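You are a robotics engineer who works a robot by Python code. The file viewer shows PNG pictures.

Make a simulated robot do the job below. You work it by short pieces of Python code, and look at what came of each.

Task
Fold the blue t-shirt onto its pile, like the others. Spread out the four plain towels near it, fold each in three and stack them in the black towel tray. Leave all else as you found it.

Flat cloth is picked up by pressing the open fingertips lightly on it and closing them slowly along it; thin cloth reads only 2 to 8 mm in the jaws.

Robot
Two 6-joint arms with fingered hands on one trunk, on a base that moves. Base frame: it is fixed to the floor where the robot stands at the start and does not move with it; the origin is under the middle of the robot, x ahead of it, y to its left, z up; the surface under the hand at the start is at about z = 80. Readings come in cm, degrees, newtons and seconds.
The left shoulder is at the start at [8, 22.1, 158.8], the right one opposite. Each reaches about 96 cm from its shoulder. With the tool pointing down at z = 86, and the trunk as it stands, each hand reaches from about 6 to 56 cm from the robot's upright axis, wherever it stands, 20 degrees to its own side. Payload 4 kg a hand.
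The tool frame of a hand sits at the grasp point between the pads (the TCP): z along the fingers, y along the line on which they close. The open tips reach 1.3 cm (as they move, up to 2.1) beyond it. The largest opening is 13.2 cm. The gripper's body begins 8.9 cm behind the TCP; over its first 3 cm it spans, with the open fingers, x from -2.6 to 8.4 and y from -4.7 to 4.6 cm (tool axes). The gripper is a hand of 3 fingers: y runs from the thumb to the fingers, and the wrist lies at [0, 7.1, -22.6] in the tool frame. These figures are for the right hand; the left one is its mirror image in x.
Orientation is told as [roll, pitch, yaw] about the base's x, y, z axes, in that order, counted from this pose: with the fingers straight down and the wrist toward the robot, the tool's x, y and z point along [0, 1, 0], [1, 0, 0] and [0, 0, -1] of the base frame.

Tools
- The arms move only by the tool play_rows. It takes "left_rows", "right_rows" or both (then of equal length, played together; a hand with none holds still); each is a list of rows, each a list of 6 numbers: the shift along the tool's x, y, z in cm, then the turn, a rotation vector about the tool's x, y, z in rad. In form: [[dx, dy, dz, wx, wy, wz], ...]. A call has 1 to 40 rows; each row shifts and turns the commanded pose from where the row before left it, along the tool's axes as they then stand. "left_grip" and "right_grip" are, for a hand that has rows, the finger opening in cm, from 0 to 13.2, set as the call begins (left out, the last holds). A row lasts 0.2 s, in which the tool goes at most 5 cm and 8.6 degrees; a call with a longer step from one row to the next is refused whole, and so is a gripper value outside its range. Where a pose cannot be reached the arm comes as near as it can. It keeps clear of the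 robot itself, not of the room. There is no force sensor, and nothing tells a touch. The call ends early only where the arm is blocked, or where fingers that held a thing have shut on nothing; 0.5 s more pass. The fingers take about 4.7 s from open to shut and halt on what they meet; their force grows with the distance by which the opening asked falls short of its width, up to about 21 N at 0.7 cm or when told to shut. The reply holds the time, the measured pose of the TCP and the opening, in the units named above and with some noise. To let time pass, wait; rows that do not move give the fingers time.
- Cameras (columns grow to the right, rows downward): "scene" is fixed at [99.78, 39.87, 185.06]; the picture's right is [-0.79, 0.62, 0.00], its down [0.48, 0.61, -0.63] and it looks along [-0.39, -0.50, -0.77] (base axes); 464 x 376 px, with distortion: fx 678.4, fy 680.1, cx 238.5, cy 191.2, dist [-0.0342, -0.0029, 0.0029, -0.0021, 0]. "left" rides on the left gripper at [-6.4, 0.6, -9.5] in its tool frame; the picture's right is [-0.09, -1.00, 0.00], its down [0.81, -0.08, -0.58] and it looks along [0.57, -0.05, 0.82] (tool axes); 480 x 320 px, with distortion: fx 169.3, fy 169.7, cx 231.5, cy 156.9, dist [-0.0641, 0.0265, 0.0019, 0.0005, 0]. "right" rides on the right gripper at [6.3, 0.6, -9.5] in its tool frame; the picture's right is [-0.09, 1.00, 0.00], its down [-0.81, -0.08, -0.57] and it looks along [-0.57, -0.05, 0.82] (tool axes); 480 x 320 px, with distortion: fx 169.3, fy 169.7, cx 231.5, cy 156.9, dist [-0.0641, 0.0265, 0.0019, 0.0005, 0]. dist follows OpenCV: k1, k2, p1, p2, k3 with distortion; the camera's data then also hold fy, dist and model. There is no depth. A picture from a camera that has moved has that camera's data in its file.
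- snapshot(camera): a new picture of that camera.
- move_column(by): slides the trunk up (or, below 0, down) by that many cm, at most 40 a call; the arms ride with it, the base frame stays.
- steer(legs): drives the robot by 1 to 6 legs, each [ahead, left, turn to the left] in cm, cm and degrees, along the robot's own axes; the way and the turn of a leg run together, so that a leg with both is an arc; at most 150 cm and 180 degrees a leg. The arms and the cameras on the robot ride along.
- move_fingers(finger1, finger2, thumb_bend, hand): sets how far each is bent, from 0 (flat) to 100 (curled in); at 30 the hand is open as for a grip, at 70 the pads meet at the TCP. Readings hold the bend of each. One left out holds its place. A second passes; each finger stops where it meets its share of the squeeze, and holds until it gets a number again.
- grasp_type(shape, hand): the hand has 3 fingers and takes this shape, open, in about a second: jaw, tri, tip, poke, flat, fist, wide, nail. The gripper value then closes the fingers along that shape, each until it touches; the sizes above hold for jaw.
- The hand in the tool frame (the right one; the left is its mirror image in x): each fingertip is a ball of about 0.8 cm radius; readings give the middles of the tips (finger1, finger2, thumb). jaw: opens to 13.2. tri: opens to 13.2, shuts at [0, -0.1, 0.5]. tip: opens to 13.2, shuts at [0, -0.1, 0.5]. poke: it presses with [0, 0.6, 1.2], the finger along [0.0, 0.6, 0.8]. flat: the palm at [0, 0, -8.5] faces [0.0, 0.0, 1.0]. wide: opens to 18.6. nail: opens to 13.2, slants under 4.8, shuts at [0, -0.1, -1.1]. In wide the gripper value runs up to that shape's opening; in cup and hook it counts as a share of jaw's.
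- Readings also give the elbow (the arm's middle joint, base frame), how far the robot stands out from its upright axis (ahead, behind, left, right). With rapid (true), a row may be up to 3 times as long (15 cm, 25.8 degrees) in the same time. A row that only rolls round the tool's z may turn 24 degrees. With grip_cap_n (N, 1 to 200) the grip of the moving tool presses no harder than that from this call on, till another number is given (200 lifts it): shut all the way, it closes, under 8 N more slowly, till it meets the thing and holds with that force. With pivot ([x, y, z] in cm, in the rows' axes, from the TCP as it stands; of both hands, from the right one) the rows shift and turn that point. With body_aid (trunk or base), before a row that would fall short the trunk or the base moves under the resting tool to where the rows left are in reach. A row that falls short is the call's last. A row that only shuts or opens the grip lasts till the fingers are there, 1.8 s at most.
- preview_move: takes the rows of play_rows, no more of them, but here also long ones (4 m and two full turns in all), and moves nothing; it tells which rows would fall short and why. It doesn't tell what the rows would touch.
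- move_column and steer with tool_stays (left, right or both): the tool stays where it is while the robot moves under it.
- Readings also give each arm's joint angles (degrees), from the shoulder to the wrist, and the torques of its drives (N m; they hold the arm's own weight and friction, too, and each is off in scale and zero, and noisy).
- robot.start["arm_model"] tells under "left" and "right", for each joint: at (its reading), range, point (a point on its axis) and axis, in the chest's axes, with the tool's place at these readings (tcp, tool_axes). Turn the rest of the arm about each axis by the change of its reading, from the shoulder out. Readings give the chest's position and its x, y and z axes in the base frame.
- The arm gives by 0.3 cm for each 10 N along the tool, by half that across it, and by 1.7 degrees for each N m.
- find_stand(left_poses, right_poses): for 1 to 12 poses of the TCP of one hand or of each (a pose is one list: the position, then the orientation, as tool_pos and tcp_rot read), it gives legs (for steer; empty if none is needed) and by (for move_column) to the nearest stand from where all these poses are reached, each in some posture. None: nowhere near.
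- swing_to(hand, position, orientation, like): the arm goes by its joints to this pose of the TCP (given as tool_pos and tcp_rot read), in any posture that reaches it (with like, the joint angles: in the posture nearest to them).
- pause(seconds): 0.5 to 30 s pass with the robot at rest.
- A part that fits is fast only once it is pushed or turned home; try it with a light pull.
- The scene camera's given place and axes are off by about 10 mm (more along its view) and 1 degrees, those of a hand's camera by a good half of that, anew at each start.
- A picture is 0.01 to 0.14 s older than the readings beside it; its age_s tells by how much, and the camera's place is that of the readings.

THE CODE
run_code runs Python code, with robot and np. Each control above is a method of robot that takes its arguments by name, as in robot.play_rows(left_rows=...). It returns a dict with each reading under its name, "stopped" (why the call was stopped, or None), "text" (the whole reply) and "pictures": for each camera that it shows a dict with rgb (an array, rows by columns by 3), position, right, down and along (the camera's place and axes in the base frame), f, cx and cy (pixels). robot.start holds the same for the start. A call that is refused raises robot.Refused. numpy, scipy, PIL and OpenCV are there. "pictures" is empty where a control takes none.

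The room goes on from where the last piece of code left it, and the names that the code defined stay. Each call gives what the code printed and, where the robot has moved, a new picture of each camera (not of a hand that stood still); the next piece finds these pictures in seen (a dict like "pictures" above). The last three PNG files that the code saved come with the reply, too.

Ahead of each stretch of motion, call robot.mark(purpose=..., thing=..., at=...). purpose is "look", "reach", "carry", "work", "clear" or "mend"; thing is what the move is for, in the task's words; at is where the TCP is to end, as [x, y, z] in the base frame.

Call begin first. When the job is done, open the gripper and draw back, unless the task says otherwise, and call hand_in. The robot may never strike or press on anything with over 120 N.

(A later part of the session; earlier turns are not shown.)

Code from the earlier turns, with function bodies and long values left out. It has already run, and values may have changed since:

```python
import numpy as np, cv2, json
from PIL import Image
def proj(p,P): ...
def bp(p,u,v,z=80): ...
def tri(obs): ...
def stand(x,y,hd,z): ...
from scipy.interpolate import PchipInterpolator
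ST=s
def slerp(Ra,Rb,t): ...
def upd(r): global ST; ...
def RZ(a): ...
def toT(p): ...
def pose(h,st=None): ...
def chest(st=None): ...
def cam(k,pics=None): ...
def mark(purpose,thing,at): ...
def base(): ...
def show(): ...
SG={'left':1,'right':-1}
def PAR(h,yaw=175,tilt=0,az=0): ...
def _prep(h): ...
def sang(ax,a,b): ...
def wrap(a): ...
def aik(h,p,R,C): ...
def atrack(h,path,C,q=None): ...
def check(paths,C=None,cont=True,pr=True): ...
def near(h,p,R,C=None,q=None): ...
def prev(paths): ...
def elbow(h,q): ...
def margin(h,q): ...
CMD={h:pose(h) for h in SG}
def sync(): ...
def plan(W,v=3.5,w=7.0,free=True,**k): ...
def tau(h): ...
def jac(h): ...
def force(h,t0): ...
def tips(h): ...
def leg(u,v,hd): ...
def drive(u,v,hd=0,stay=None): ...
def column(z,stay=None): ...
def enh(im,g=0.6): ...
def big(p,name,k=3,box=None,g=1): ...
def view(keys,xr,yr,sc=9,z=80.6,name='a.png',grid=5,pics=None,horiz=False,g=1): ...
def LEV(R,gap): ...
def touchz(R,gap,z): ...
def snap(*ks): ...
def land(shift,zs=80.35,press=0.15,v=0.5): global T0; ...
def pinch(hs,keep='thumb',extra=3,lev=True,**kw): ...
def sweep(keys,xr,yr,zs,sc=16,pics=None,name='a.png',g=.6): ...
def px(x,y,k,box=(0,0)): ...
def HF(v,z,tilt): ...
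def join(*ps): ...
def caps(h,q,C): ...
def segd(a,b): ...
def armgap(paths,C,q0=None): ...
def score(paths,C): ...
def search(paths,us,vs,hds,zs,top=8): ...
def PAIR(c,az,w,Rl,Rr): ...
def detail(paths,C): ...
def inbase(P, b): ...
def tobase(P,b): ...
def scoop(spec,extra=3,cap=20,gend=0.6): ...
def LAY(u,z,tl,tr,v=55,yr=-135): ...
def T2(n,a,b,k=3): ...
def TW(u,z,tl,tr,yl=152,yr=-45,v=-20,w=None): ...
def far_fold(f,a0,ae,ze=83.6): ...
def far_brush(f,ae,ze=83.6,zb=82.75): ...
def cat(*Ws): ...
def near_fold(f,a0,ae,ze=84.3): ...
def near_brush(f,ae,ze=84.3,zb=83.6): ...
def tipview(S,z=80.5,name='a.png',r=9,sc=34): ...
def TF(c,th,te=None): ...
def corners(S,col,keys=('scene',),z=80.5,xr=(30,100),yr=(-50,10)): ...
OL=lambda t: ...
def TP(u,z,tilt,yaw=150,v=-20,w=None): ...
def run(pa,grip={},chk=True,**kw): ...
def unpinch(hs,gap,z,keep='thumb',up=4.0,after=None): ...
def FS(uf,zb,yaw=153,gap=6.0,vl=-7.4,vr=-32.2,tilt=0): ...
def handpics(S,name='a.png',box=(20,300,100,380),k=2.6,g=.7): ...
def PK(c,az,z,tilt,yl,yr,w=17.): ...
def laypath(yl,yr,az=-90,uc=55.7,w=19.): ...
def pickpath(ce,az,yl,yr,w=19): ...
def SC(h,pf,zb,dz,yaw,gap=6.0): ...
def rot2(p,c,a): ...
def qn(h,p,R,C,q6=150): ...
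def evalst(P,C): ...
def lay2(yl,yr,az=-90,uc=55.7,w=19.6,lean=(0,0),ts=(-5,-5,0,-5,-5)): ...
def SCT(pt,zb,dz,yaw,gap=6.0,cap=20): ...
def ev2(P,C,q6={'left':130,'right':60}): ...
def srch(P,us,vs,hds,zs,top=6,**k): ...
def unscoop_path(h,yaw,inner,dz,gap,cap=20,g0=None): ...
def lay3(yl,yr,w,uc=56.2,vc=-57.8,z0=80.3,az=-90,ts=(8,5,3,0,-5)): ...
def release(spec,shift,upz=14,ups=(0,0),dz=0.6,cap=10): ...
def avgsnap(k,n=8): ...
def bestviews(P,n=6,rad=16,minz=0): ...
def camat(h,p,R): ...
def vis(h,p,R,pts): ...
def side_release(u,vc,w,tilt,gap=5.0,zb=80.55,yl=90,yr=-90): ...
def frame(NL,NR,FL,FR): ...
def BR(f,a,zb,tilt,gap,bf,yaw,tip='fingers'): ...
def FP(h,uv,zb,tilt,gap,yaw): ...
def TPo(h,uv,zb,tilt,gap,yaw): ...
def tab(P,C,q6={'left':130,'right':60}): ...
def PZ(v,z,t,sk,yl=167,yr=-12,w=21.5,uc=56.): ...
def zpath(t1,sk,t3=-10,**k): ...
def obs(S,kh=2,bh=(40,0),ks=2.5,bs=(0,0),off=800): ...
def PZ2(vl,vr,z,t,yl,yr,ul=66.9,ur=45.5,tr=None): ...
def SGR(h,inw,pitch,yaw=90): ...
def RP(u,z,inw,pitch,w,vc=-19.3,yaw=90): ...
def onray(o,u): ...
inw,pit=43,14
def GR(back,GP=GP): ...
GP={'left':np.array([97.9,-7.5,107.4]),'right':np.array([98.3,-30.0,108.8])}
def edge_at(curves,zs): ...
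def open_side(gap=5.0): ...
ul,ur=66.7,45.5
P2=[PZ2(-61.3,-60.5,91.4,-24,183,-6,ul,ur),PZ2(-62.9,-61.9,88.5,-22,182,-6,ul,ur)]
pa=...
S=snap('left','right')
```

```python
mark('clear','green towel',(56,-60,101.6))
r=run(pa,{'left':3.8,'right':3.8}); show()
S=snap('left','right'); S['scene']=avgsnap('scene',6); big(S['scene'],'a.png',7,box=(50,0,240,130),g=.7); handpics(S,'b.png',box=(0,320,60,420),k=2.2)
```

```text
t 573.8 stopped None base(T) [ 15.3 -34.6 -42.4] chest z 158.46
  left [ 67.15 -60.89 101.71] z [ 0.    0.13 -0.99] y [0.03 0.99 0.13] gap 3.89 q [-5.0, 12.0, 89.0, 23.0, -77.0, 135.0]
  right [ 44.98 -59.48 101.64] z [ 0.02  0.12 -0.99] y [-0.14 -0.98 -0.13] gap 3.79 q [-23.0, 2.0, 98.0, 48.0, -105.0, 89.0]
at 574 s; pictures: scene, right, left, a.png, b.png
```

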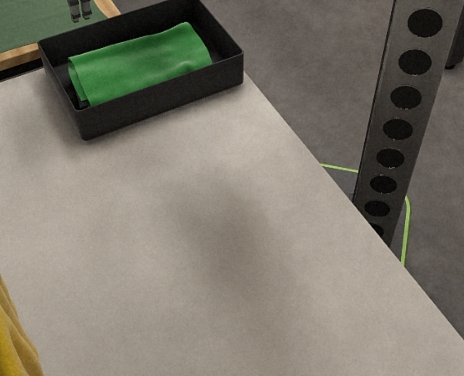

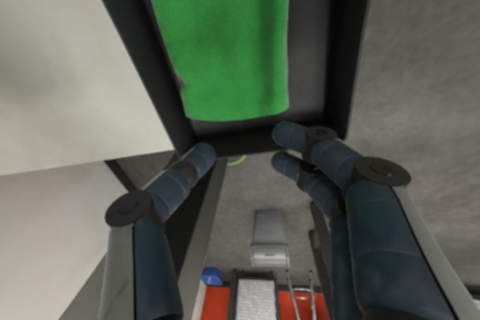

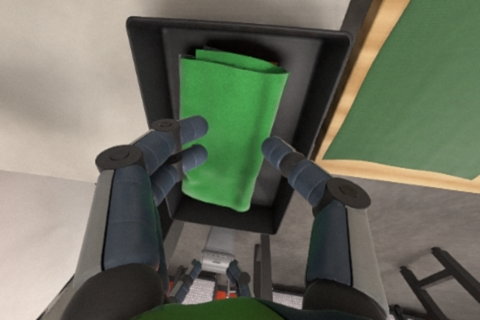

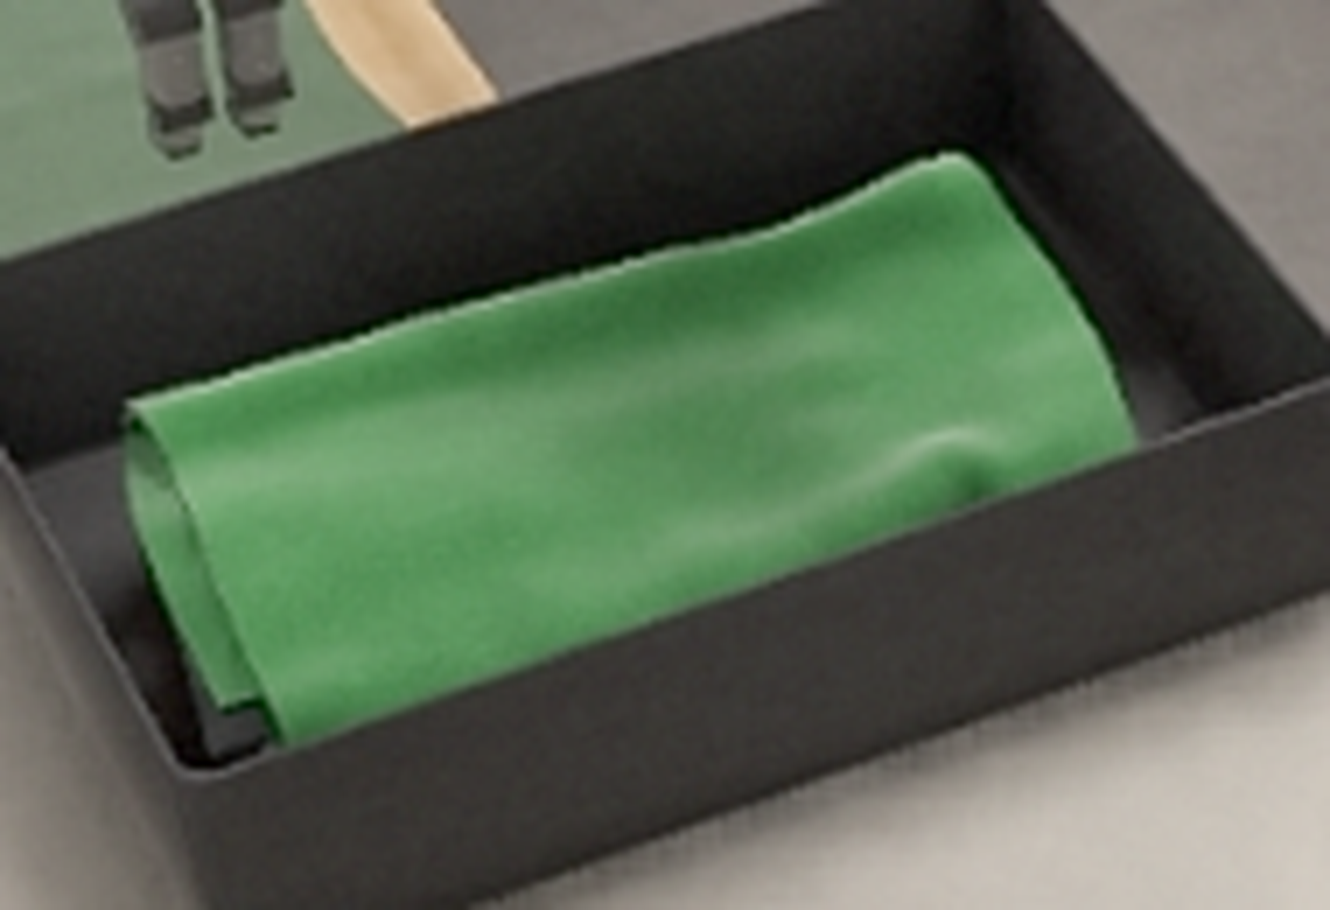

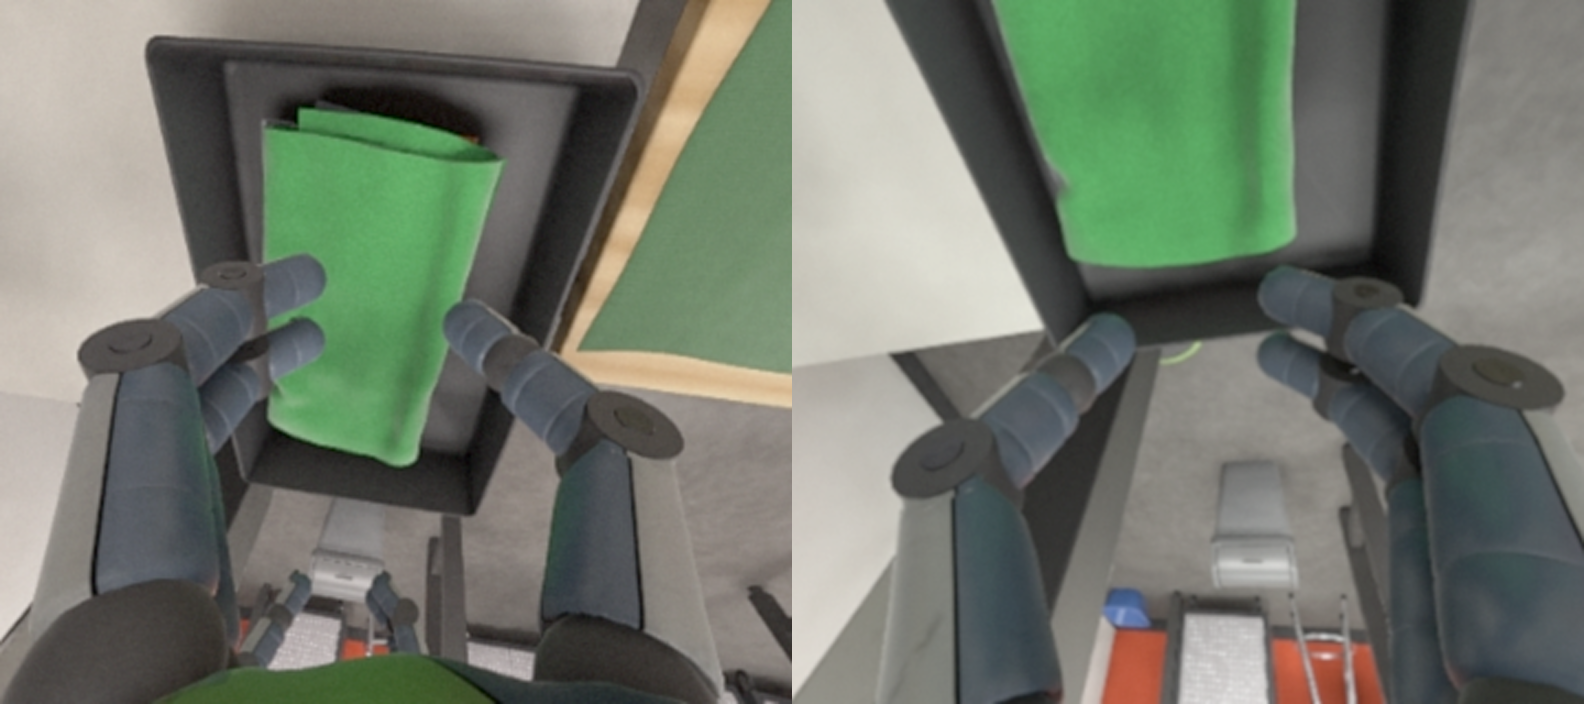

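```python
PL,PR,PS=obs(S,kh=2.2,bh=(60,0),ks=7,bs=(50,0),off=792)
print('near/left corner',tri([PL(270,424),PR(1070,256)]))
print('near/right loop',tri([PL(415,458),PR(1295,238)]), tri([PL(408,464),PR(1282,247),PS(962,155)]))
print('dimple',tri([PL(280,396),PR(1066,186),PS(980,485)]))
print('far loop',tri([PL(495,161),PS(133,403)]))
print('flap corner',tri([PL(299,107),PS(220,708)]))
Sgreen=S
view(['left','right'],(34,78),(-72,-42),sc=16,z=86.8,pics=S,name='c.png',horiz=True)
```

```text
near/left corner (array([ 43.53729691, -48.78643667,  86.27337988]), [array([ 0.2, -0.1]), array([-0.4,  0.1])])
near/right loop (array([ 42.0650935 , -64.44687676,  86.72778381]), [array([0.7, 0.2]), array([-1.1,  0.1])]) (array([ 41.88702278, -63.64485251,  87.33900788]), [array([ 0.1, -0.4]), array([-0.3, -0.3]), array([ 0.3, -0.5])])
dimple (array([ 47.94656703, -50.17542004,  85.95617477]), [array([ 0.2, -1.5]), array([-0.3,  1.9]), array([-0.3, -0.9])])
far loop (array([ 70.20261824, -65.78673969,  86.41680421]), [array([-0.2,  0.6]), array([-0.3,  0.1])])
flap corner (array([ 72.17585862, -53.0505835 ,  84.73852426]), [array([-0. ,  0.3]), array([-0.2,  0. ])])
at 574 s; pictures: c.png
```

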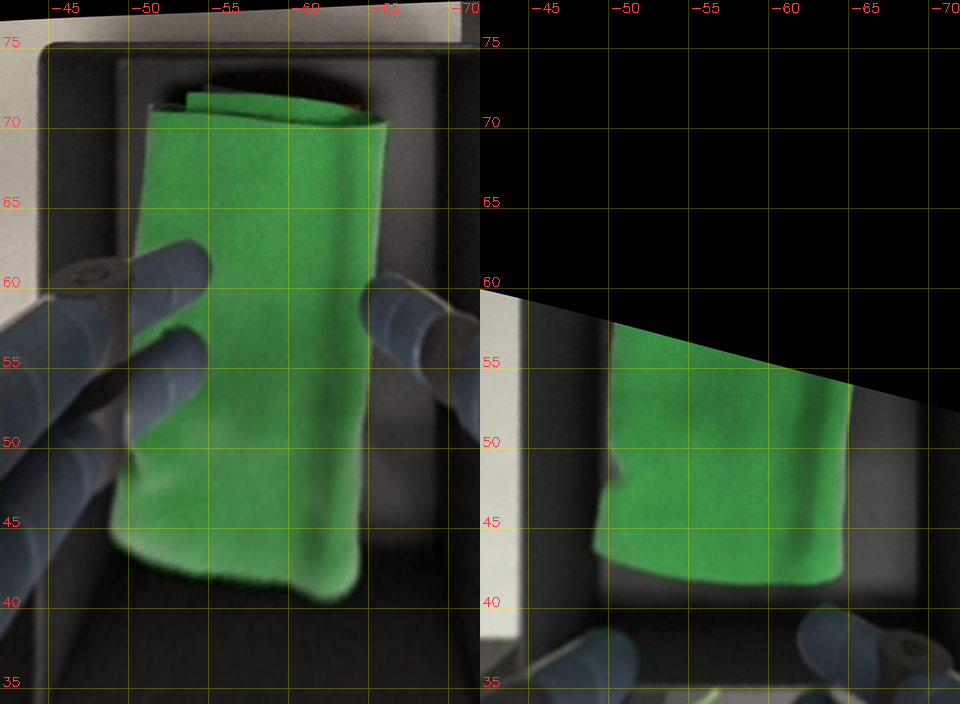

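```python
print({k:v for k,v in ST.items() if k not in ('text','pictures') and ('stand' in k or 'out' in k or 'base' in k)})
cs=cam('scene',S)
print(proj(cs,[[38,3,80.5],[38,33,80.5],[85,3,80.5],[85,33,80.5],[70,3,80.5],[70,33,80.5],[98.2,3.9,105.3],[98.2,31,105.3]]).round(0))
def arc(u,v,hd,n=8):
    a=leg(u,v,hd); b=base(); out=[]
    for s in np.linspace(0,1,n+1):
        th=np.radians(a[2]*s); V=np.eye(2) if abs(th)<1e-6 else np.array([[np.sin(th),-(1-np.cos(th))],[1-np.cos(th),np.sin(th)]])/th
        d=RZ(b[2])[:2,:2]@(V@np.array(a[:2])*s); out.append([b[0]+d[0],b[1]+d[1],b[2]+a[2]*s])
    return np.array(out)
print(arc(25,18,0).round(1))
print(ST['text'][:1500])
```

```text
{'stands out': [64.0, 29.0, 30.0, 31.0], "left joints allow a turn about the tool's z of": [70.0, -30.0], "right joints allow a turn about the tool's z of": [80.0, -10.0]}
[[363. 241.]
 [468. 375.]
 [129. 353.]
 [210. 525.]
 [209. 314.]
 [300. 473.]
 [ 14. 319.]
 [ 86. 515.]]
[[ 15.3 -34.6 -42.4]
 [ 18.6 -28.6 -37.1]
 [ 21.3 -22.4 -31.8]
 [ 23.5 -15.9 -26.5]
 [ 25.1  -9.2 -21.2]
 [ 26.   -2.4 -15.9]
 [ 26.3   4.4 -10.6]
 [ 26.   11.2  -5.3]
 [ 25.   18.    0. ]]
time: 573.8
left_tool_pos: [56.74, -70.7, 101.71]
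left_tcp_rot: [0.0, -7.4, 79.0]
left_finger_gap: 3.89
left_shape: jaw
left_bend: [58.0, 58.0, 58.0]
left_fingertips: [[-1.21, 2.66, 0.42], [1.2, 2.72, 0.47], [-0.07, -2.83, 0.38]]
left_joint angles: [-4.6, 11.6, 0.0, 89.1, 23.0, -77.3, 134.6]
left_joint torques: [0.65, 12.48, 0.83, 7.61, 0.1, 0.2, -0.01]
left_elbow: [38.2, -38.0, 122.5]
right_tool_pos: [35.06, -65.81, 101.64]
right_tcp_rot: [0.1, 7.2, -107.1]
right_finger_gap: 3.79
right_shape: jaw
right_bend: [58.0, 58.0, 58.0]
right_fingertips: [[1.12, 2.71, 0.55], [-1.18, 2.68, 0.65], [-0.05, -2.85, 0.43]]
right_joint angles: [-22.9, 1.9, 0.0, 98.0, 48.0, -105.0, 89.4]
right_joint torques: [-0.39, 9.85, 0.39, 7.83, 0.64, -0.14, -0.05]
right_elbow: [1.8, -58.6, 121.1]
left joints allow a turn about the tool's z of: [70.0, -30.0]
right joints allow a turn about the tool's z of: [80.0, -10.0]
trunk travel left (down, up): [-83.7, 0.3]
robot x, y, heading: [9.62, -36.6, -51.5]
stands out: [64.0, 29.0, 30.0, 31.0]
chest position: [9.88, -36.41, 158.46]
chest axes: [[0.6231, -0.7822, -0.0021], [0.7822, 0.6231, -0.0003], [0.0015, -0.0015, 1.0]]
at 574 s; pictures: none, as the robot has not moved
```

```python
print(GP,inw,pit)
vc=17.8
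GPy={'left':np.array([98.6,vc+11.4,108.3]),'right':np.array([98.6,vc-11.4,108.3])}
PP=join(RP(86,107,25,18,36,vc),GR(5.5,GPy),GR(0,GPy),RP(84,110.3,36,26,22.8,vc),RP(74,108,28,38,22.8,vc),RP(66,103,20,50,22.8,vc),RP(57,96,13,62,22.8,vc),RP(49,89.5,8,70,23.4,vc),RP(43.3,86.3,3,80,23.9,vc),RP(42.3,84.6,0,84,24,vc),RP(42.1,82.5,0,86,23.8,vc))
for u in (23,24,25):
    print(u,ev2(PP,stand(u,vc,0,158.5),q6={'left':60,'right':60}))
tab(PP,stand(23.5,vc,0,158.5),q6={'left':60,'right':60})
```

```text
{'left': array([ 97.9,  -7.5, 107.4]), 'right': array([ 98.3, -30. , 108.8])} 43 14
23 (-99, -99)
24 (6.6, 9.5)
25 (6.4, 9.5)
[ 86.   17.8 107. ]   l [17, 3, 80, 77, -82, 8] m33  r [17, 3, 80, 77, -82, 7] m33
[ 94.3  17.8 109.8]   l [14, 28, 47, 77, -95, -7] m20  r [15, 28, 47, 77, -95, -7] m20
[ 98.2  17.8 108.4]   l [10, 42, 20, 79, -88, -19] m2  r [10, 42, 19, 79, -88, -20] m1
[ 84.   17.8 110.3]   l [10, 4, 90, 70, -90, 22] m25  r [10, 4, 90, 70, -90, 22] m25
[ 74.   17.8 108. ]   l [7, -12, 110, 61, -87, 37] m14  r [8, -12, 110, 61, -87, 37] m14
[ 66.   17.8 103. ]   l [2, -23, 115, 53, -79, 49] m7  r [2, -23, 115, 53, -79, 49] m7
[57.  17.8 96. ]   l [-5, -32, 113, 47, -69, 59] m13  r [-5, -32, 113, 48, -69, 58] m12
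[49.  17.8 89.5]   l [-12, -37, 106, 48, -57, 64] m21  r [-12, -37, 106, 48, -58, 64] m20
[43.3 17.8 86.3]   l [-20, -39, 103, 47, -53, 77] m27  r [-19, -39, 103, 47, -53, 76] m27
[42.3 17.8 84.6]   l [-20, -37, 99, 47, -52, 81] m29  r [-19, -37, 99, 47, -53, 80] m27
[42.1 17.8 82.5]   l [-19, -35, 94, 48, -52, 80] m27  r [-19, -35, 94, 48, -53, 79] m25
at 574 s; pictures: none, as the robot has not moved
```

```python
b=base(); l1=leg(19,-8,0); l2=[25-19,17.8+8,0]
mark('reach','yellow towel',(72,26,101.7))
r=upd(robot.steer(legs=[l1,l2])); sync(); show()
P=RP(86,107,25,18,36,vc)
mid={h:((pose(h)[0]+P[h][0])/2+[0,0,1.5],slerp(pose(h)[1],P[h][1],.5)) for h in SG}
pa=plan(join(P),v=4,w=8); check(pa); print(armgap(pa,chest()))
S=snap(); big(S['scene'],'a.png',2.5); handpics(S,'b.png',box=(0,320,0,480),k=1.7)
```

```text
t 578.3 stopped None base(T) [25.5 18.6 -0. ] chest z 158.46
  left [ 81.59  33.86 101.68] z [-0.08  0.1  -0.99] y [-0.64  0.76  0.13] gap 3.89 q [-5.0, 12.0, 89.0, 23.0, -77.0, 135.0]
  right [ 64.25  19.98 101.63] z [-0.07  0.1  -0.99] y [ 0.56 -0.82 -0.13] gap 3.79 q [-23.0, 2.0, 98.0, 48.0, -105.0, 89.0]
left n 15 margin 29 (row 10 j2) maxstep 11 q0 [-5.0, 12.0, 88.0, 23.0, -77.0, 135.0] qend [16.0, 1.0, 84.0, 77.0, -81.0, 8.0] elbow zmin 121 wrist umax 79 zmin 114
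right n 15 margin 10 (row 0 j5) maxstep 7 q0 [-23.0, 2.0, 97.0, 48.0, -105.0, 89.0] qend [19.0, 1.0, 83.0, 77.0, -84.0, 7.0] elbow zmin 121 wrist umax 70 zmin 114
9.233045693693022
at 578 s; pictures: scene, right, left, a.png, b.png
```

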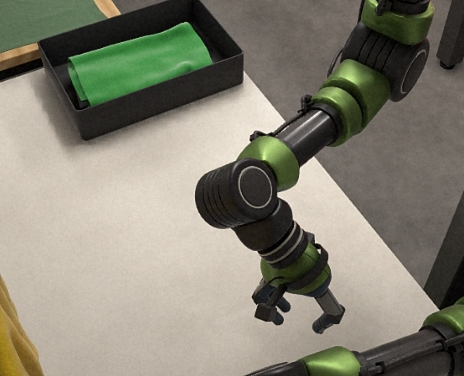

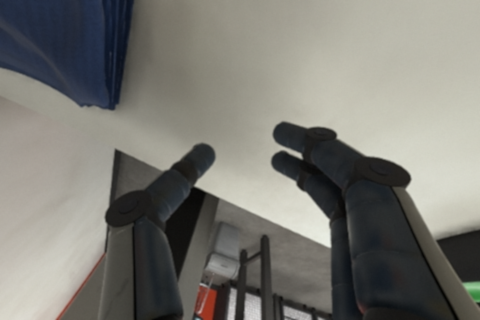

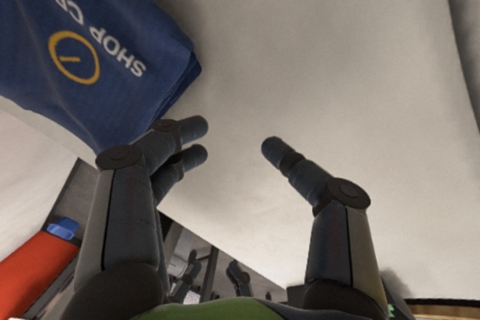

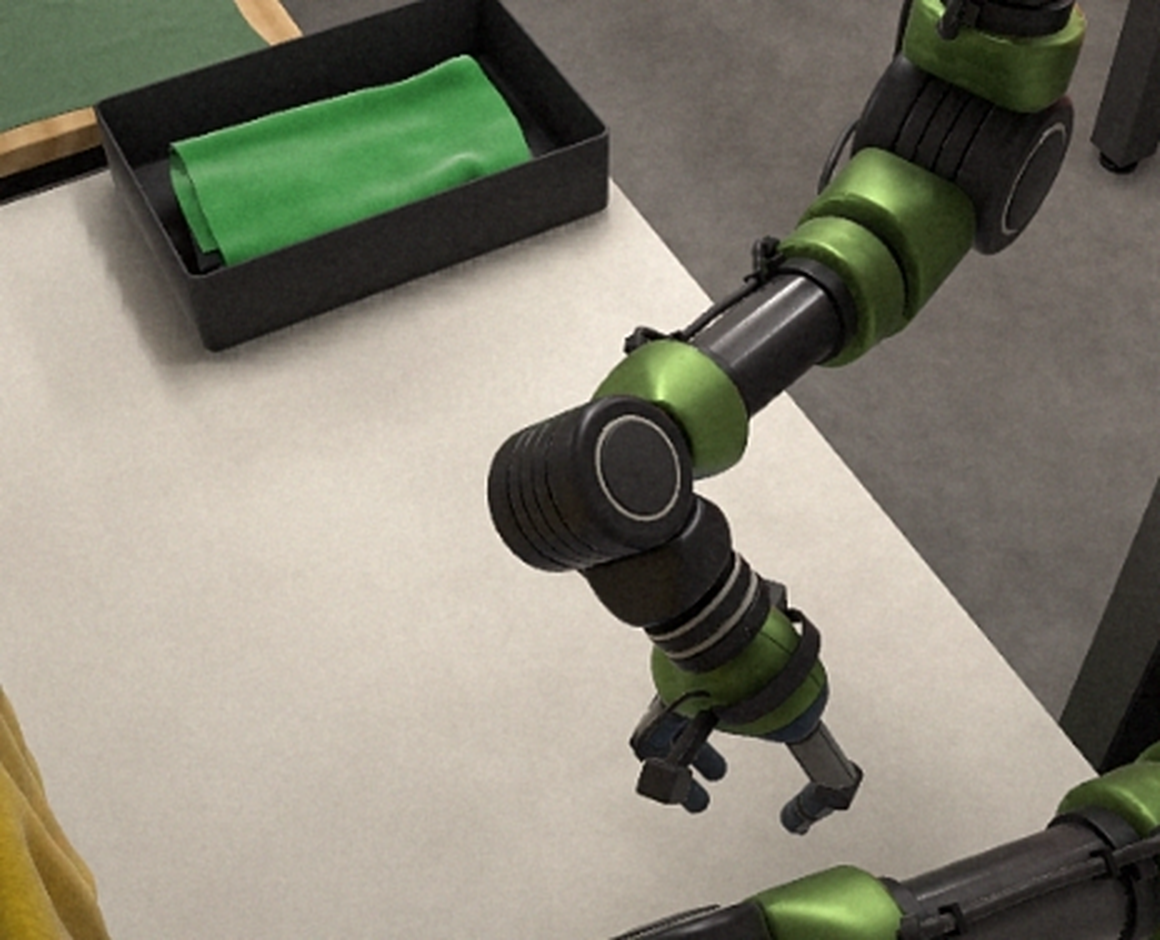

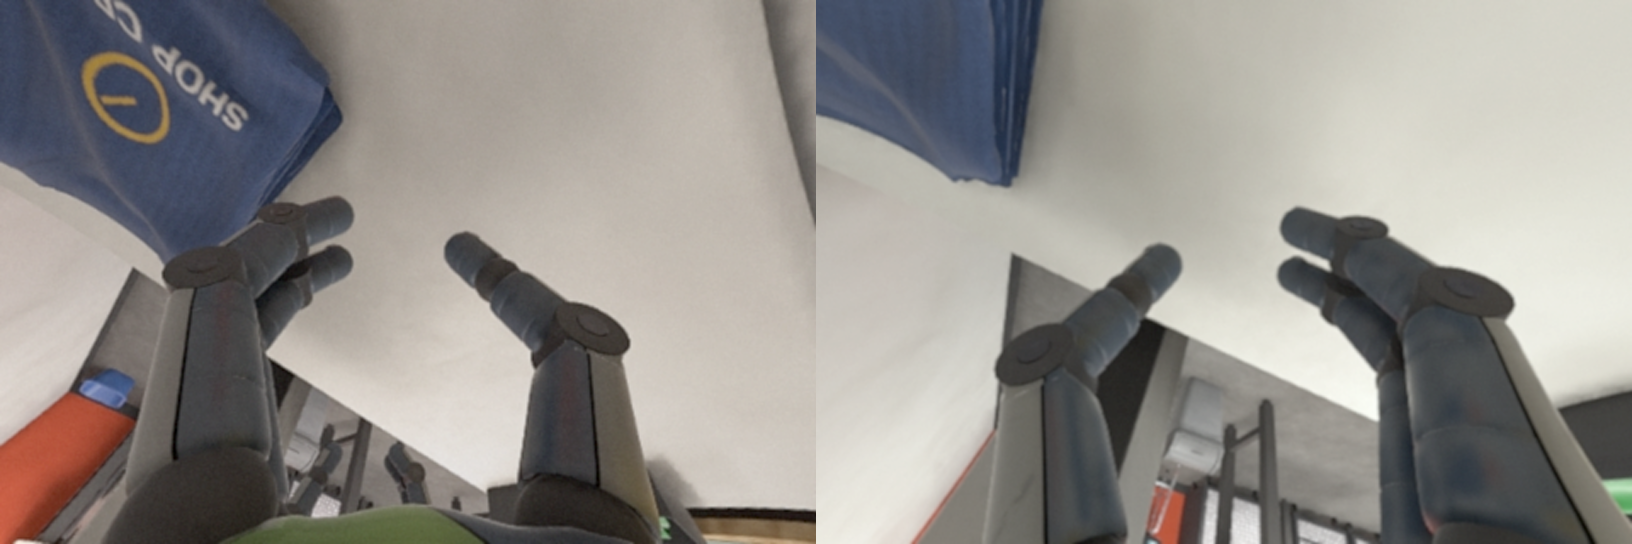

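```python
mark('reach','yellow towel',(86,vc,107))
r=run(pa,{'left':5.0,'right':5.0}); show()
S={k:avgsnap(k,4) for k in ('left','right','scene')}; handpics(S,'b.png',box=(0,320,40,440),k=2); big(S['scene'],'a.png',5,box=(0,230,200,376),g=.8)
```

```text
t 581.9 stopped None base(T) [25.5 18.6 -0. ] chest z 158.46
  left [ 85.97  35.6  107.05] z [ 0.86 -0.4  -0.31] y [ 0.42  0.91 -0.  ] gap 5.04 q [16.0, 0.0, 85.0, 77.0, -82.0, 8.0]
  right [ 85.95  -0.48 107.01] z [ 0.86  0.4  -0.31] y [ 0.42 -0.91  0.  ] gap 4.97 q [19.0, 1.0, 84.0, 77.0, -84.0, 7.0]
at 582 s; pictures: scene, right, left, b.png, a.png
```

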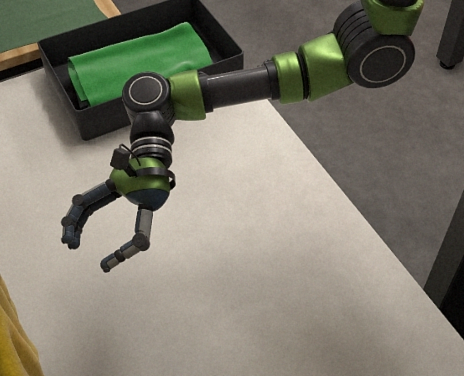

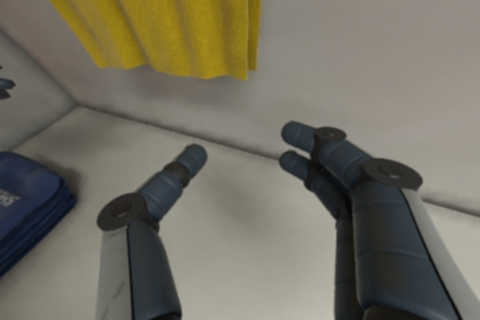

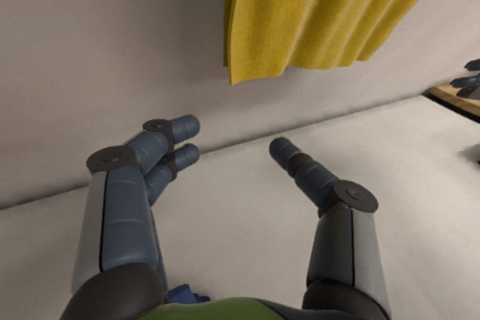

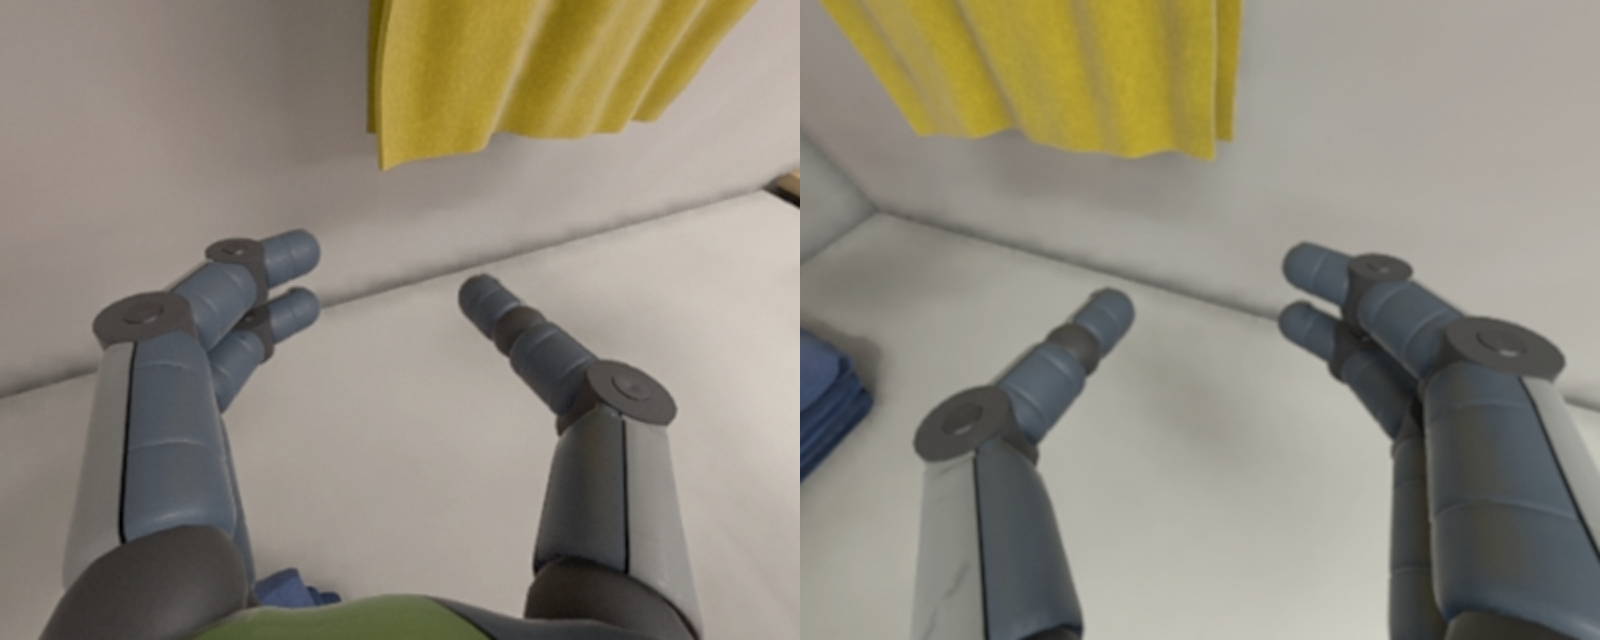

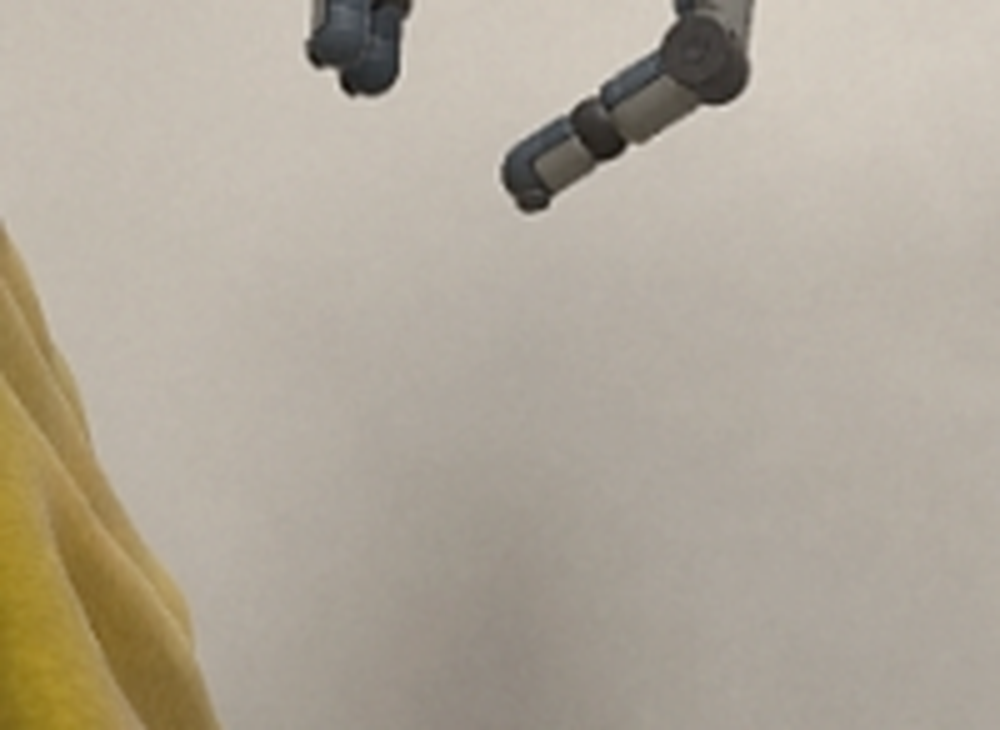

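```python
a=cv2.resize(enh(S['left']['rgb'],.7)[0:100,210:430],None,fx=6,fy=6,interpolation=cv2.INTER_CUBIC)
b=cv2.resize(enh(S['right']['rgb'],.7)[0:100,50:270],None,fx=6,fy=6,interpolation=cv2.INTER_CUBIC)
Image.fromarray(np.vstack([a,b])).save('a.png')
```

```text
at 582 s; pictures: a.png
```

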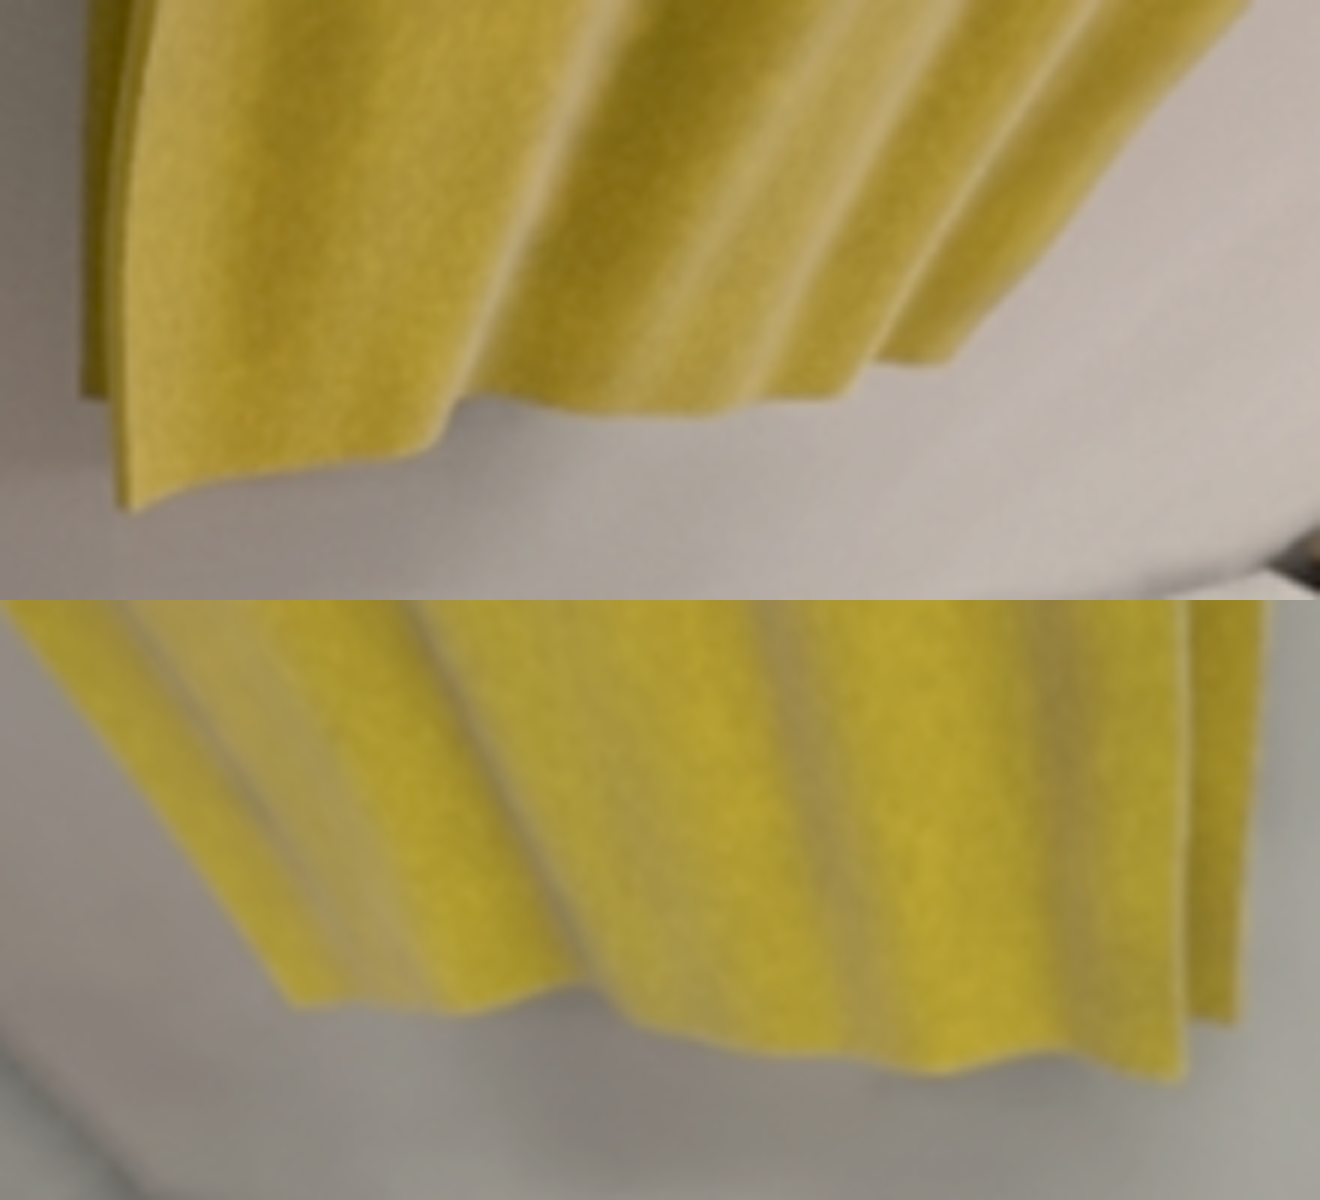

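```python
cl,cr=cam('left',S),cam('right',S)
L=lambda x,y:(cl,*px(x,y,6,(210,0))); R_=lambda x,y:(cr,*px(x,y-600,6,(50,0)))
cL=tri([L(130,513),R_(295,1007)]); cR=tri([L(948,364),R_(1181,1081)]); print(cL,cR)
print('left edge',edge_at([(L,[(128,510),(118,400),(120,280),(128,150),(148,0)]),(R_,[(295,1005),(230,915),(150,805),(70,700),(0,605)])],[105.5,106.5,107.5,108.5,110,112]))
print('right edge',edge_at([(L,[(948,362),(1010,285),(1080,205),(1160,100),(1250,5)]),(R_,[(1182,1078),(1186,950),(1188,800),(1186,700),(1183,600)])],[105.5,106.5,107.5,108.5,110,112]))
for z in (104.5,105,105.5,106): print(z,'back L',bp(*L(82,398),z=z).round(1),'back R',bp(*R_(1237,1025),z=z).round(1))
print('hem L',[bp(*L(*q),z=cL[0][2]).round(1).tolist() for q in [(130,513),(190,487),(260,472),(340,460),(420,452),(480,395),(600,415),(700,416),(835,398)]])
print('hem R',[bp(*R_(*q),z=cR[0][2]).round(1).tolist() for q in [(1181,1081),(1130,1073),(1060,1048),(1000,1060),(940,1073),(850,1056),(760,1053),(640,1024)]])
```

```text
(array([ 97.16944699,  30.70399804, 104.7714959 ]), [array([-0.1, -1. ]), array([0.1, 0.7])]) (array([ 97.98921913,   3.56506774, 105.3947797 ]), [array([ 0.1, -0.3]), array([-0.1,  0.4])])
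left edge [(105.5, [97.4, 30.9], 0.25), (106.5, [97.4, 31.0], 0.12), (107.5, [97.3, 31.0], 0.22), (108.5, [97.4, 31.2], 0.03), (110, [97.6, 31.4], 0.39), (112, [97.4, 31.1], 0.21)]
right edge [(105.5, [98.0, 3.5], 0.15), (106.5, [98.0, 3.3], 0.3), (107.5, [97.9, 3.4], 0.12), (108.5, [97.7, 3.4], 0.22), (110, [97.8, 3.0], 0.44), (112, [97.6, 3.2], 0.17)]
104.5 back L [102.5  29.7 104.5] back R [102.3   3.8 104.5]
105 back L [101.5  30.1 105. ] back R [101.3   3.5 105. ]
105.5 back L [100.5  30.5 105.5] back R [100.4   3.2 105.5]
106 back L [ 99.5  30.9 106. ] back R [ 99.4   2.9 106. ]
hem L [[97.0, 30.8, 104.8], [97.6, 29.1, 104.8], [97.8, 27.2, 104.8], [97.9, 25.1, 104.8], [97.8, 22.8, 104.8], [100.0, 19.4, 104.8], [98.4, 16.6, 104.8], [97.8, 13.5, 104.8], [97.9, 8.1, 104.8]]
hem R [[98.1, 3.6, 105.4], [98.1, 4.7, 105.4], [98.7, 6.6, 105.4], [98.0, 7.7, 105.4], [97.2, 8.7, 105.4], [97.4, 11.1, 105.4], [97.0, 13.4, 105.4], [97.6, 17.5, 105.4]]
at 582 s; pictures: none, as the robot has not moved
```

```python
GP={'left':np.array([97.6,28.8,107.8]),'right':np.array([97.95,5.65,108.4])}
print(ev2(join(GR(5.5,GP),GR(0,GP)),chest(),q6={'left':0,'right':0}))
pa=plan(join(GR(6,GP),GR(2.5,GP)),v=[3,1.5],free=False); check(pa)
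mark('reach','yellow towel',(GP['left']+GP['right'])/2)
r=run(pa); show()
for h in SG: print(h,tips(h).round(1).tolist())
S1=S
S={k:avgsnap(k,4) for k in ('left','right','scene')}; handpics(S,'b.png',box=(0,260,90,390),k=2.6); big(S['scene'],'a.png',6,box=(0,230,160,376),g=.8)
```

```text
(17.0, 18.0)
left n 8 margin 20 (row 4 j5) maxstep 9 q0 [16.0, 1.0, 84.0, 77.0, -82.0, 8.0] qend [11.0, 27.0, 48.0, 78.0, -92.0, -7.0] elbow zmin 121 wrist umax 84 zmin 114
right n 8 margin 17 (row 4 j5) maxstep 10 q0 [18.0, 1.0, 83.0, 77.0, -84.0, 8.0] qend [14.0, 28.0, 46.0, 78.0, -95.0, -8.0] elbow zmin 121 wrist umax 85 zmin 114
t 584.7 stopped None base(T) [25.5 18.6 -0. ] chest z 158.46
  left [ 95.47  30.59 108.51] z [ 0.71 -0.66 -0.24] y [0.68 0.73 0.  ] gap 5.04 q [12.0, 25.0, 50.0, 78.0, -92.0, -6.0]
  right [ 95.74   3.49 109.1 ] z [ 0.71  0.66 -0.24] y [ 0.68 -0.73  0.  ] gap 4.97 q [14.0, 27.0, 49.0, 78.0, -95.0, -6.0]
left [[98.4, 32.4, 109.6], [97.8, 32.9, 107.3], [93.4, 27.8, 108.4]]
right [[98.6, 1.6, 110.1], [98.1, 1.3, 107.8], [93.7, 6.2, 109.0]]
at 585 s; pictures: scene, right, left, b.png, a.png
```

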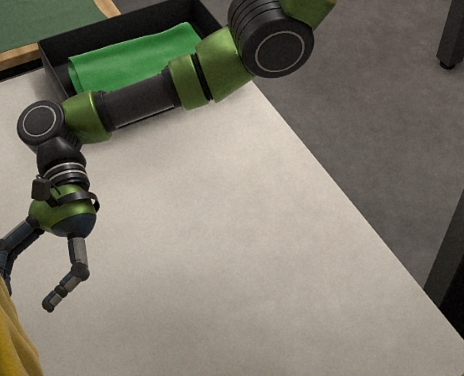

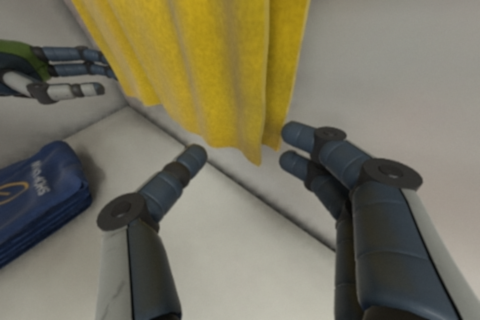

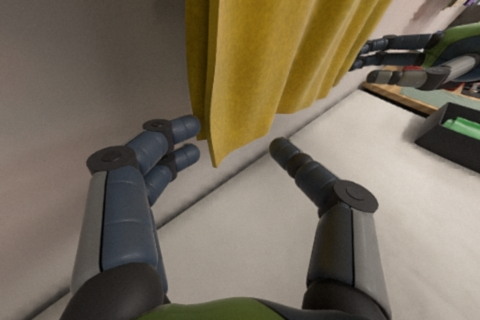

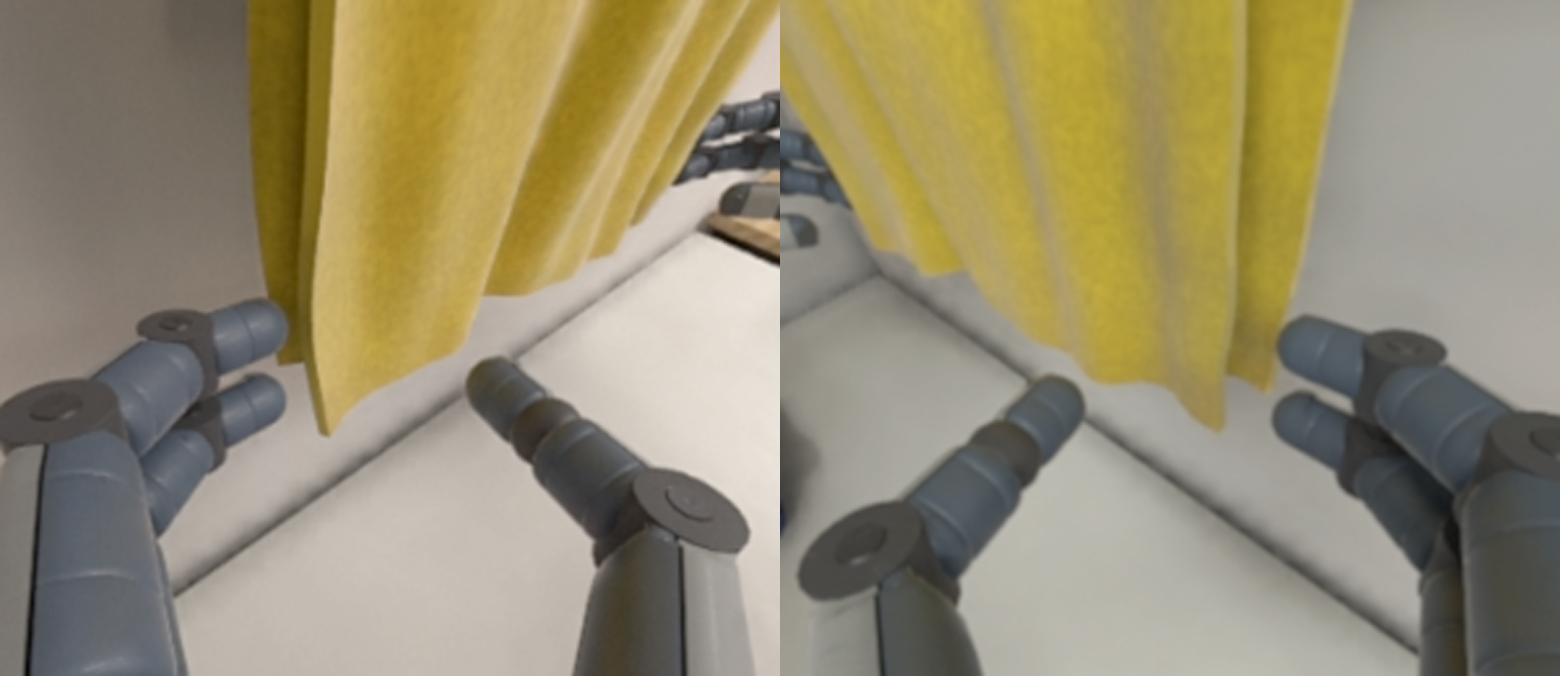

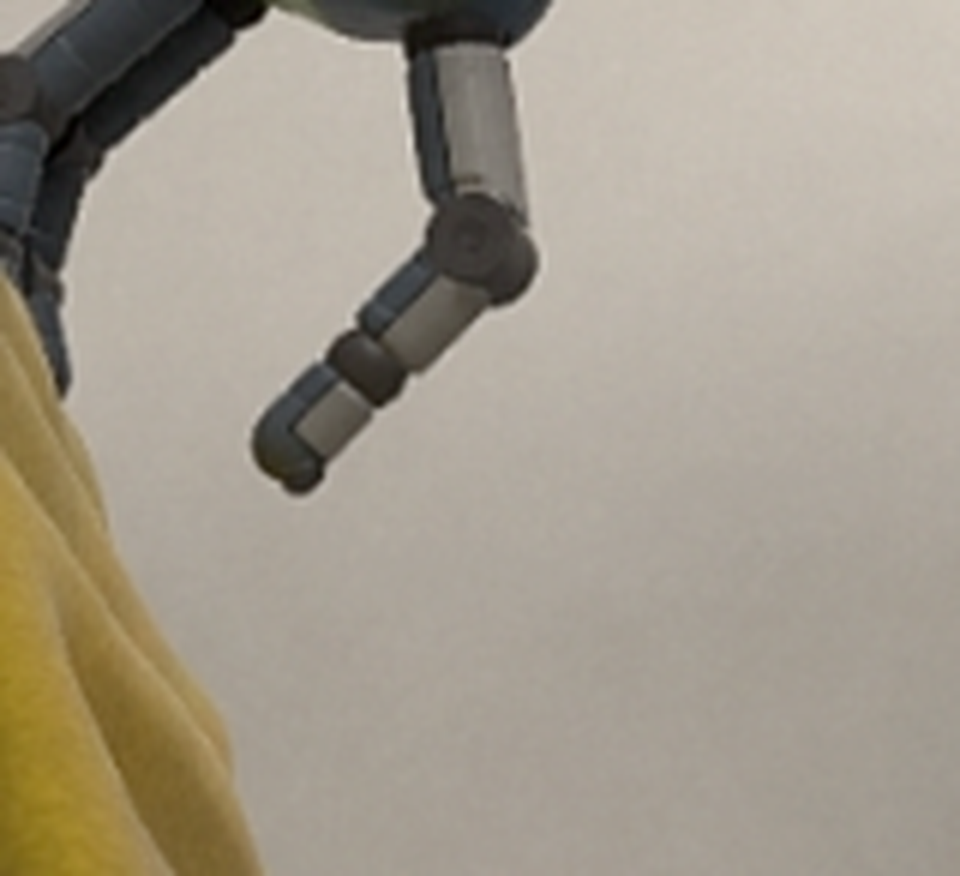

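```python
PL,PR,PS=obs(S,kh=2.6,bh=(90,0),ks=6,bs=(0,230),off=780)
print('FL',tri([L(130,513),R_(295,1007),PL(326,436)]))
print('FR',tri([L(948,364),R_(1181,1081),PR(1222,432)]))
print('BL',tri([L(82,398),PL(279,364)]))
print('BR',tri([R_(1237,1025),PR(1270,393)]))
print('left edge',edge_at([(PL,[(322,434),(308,380),(304,300),(305,200),(307,100),(309,0)]),(R_,[(295,1005),(230,915),(150,805),(70,700),(0,605)])],[105.5,106.5,107.5,108.5,110,112]))
print('right edge',edge_at([(L,[(948,362),(1010,285),(1080,205),(1160,100),(1250,5)]),(PR,[(1223,430),(1227,370),(1236,280),(1242,180),(1245,90),(1247,0)])],[105.5,106.5,107.5,108.5,110,112]))
```

```text
FL (array([ 97.13067233,  30.77433422, 104.7337217 ]), [array([-0.5, -0.5]), array([-0.2,  1. ]), array([ 0.2, -1.5])])
FR (array([ 98.08553009,   3.52894662, 105.39638222]), [array([-0.2, -0.6]), array([0.5, 0. ]), array([-1.,  1.])])
BL (array([100.13652032,  30.67081457, 105.68482252]), [array([-0.1,  0. ]), array([ 0.1, -0. ])])
BR (array([100.95588253,   3.30138013, 105.19349057]), [array([0.3, 0.1]), array([-0.4, -0.2])])
left edge [(105.5, [97.4, 31.0], 0.07), (106.5, [97.4, 31.1], 0.13), (107.5, [97.4, 31.1], 0.42), (108.5, [97.5, 31.2], 0.17), (110, [97.6, 31.4], 0.27), (112, [97.5, 31.1], 0.36)]
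right edge [(105.5, [98.2, 3.5], 0.2), (106.5, [98.0, 3.3], 0.13), (107.5, [98.0, 3.3], 0.04), (108.5, [97.8, 3.4], 0.32), (110, [97.8, 3.0], 0.31), (112, [97.7, 3.2], 0.22)]
at 585 s; pictures: none, as the robot has not moved
```

```python
tp={'left':[(98.7,31.7,108.1),(98.7,29.4,107.8),(98.45,29.3,107.8)],'right':[(99.15,2.6,108.7),(99.15,5.0,108.4),(98.85,5.1,108.4)]}
pa={}
for h in SG:
    p,R=CMD[h]; g0=ST[h+'_finger_gap']; loc=lambda g:np.array([0,g/2+.8,.55])
    t0=p+R@loc(g0); K=np.array([t0]+tp[h]+[tp[h][-1]]); Ti=[0,2,5,8,12]
    f=PchipInterpolator(Ti,K); pa[h]=[(p,R)]
    for i in range(1,13):
        g=max(0.2,g0-0.56*(i-0.3)); pa[h].append((f(i)-R@loc(g),R))
    print(h,t0.round(1),[q[0].round(1).tolist() for q in pa[h][::2]])
check(pa)
mark('reach','yellow towel',(pa['left'][-1][0]+pa['right'][-1][0])/2)
r=run(pa,{'left':0,'right':0}); show()
S={k:avgsnap(k,4) for k in ('left','right','scene')}; handpics(S,'b.png',box=(0,260,90,390),k=2.6); big(S['scene'],'a.png',6,box=(0,230,160,376),g=.8)
```

```text
left [ 98.1  32.8 108.4] [[95.5, 30.8, 108.5], [96.4, 30.0, 108.2], [96.8, 28.6, 108.0], [97.1, 28.4, 107.9], [97.3, 28.8, 107.9], [97.4, 29.0, 107.9], [97.4, 29.0, 107.9]]
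right [ 98.5   1.6 109. ] [[95.8, 3.7, 109.1], [96.8, 4.3, 108.8], [97.2, 5.8, 108.6], [97.5, 5.9, 108.5], [97.7, 5.6, 108.5], [97.8, 5.4, 108.5], [97.8, 5.4, 108.5]]
left n 12 margin 21 (row 9 j3) maxstep 2 q0 [11.0, 26.0, 49.0, 78.0, -92.0, -7.0] qend [9.0, 31.0, 39.0, 79.0, -89.0, -10.0] elbow zmin 126 wrist umax 86 zmin 113
right n 12 margin 19 (row 9 j3) maxstep 3 q0 [14.0, 28.0, 47.0, 78.0, -95.0, -7.0] qend [12.0, 33.0, 37.0, 78.0, -92.0, -11.0] elbow zmin 127 wrist umax 87 zmin 114
t 588.3 stopped None base(T) [25.5 18.6 -0. ] chest z 158.46
  left [ 97.39  28.85 107.95] z [ 0.71 -0.66 -0.24] y [0.68 0.73 0.  ] gap 0.0 q [9.0, 30.0, 42.0, 79.0, -89.0, -10.0]
  right [ 97.81   5.2  108.51] z [ 0.71  0.66 -0.24] y [ 0.68 -0.73 -0.  ] gap 0.0 q [12.0, 32.0, 40.0, 78.0, -92.0, -10.0]
at 588 s; pictures: scene, right, left, b.png, a.png
```

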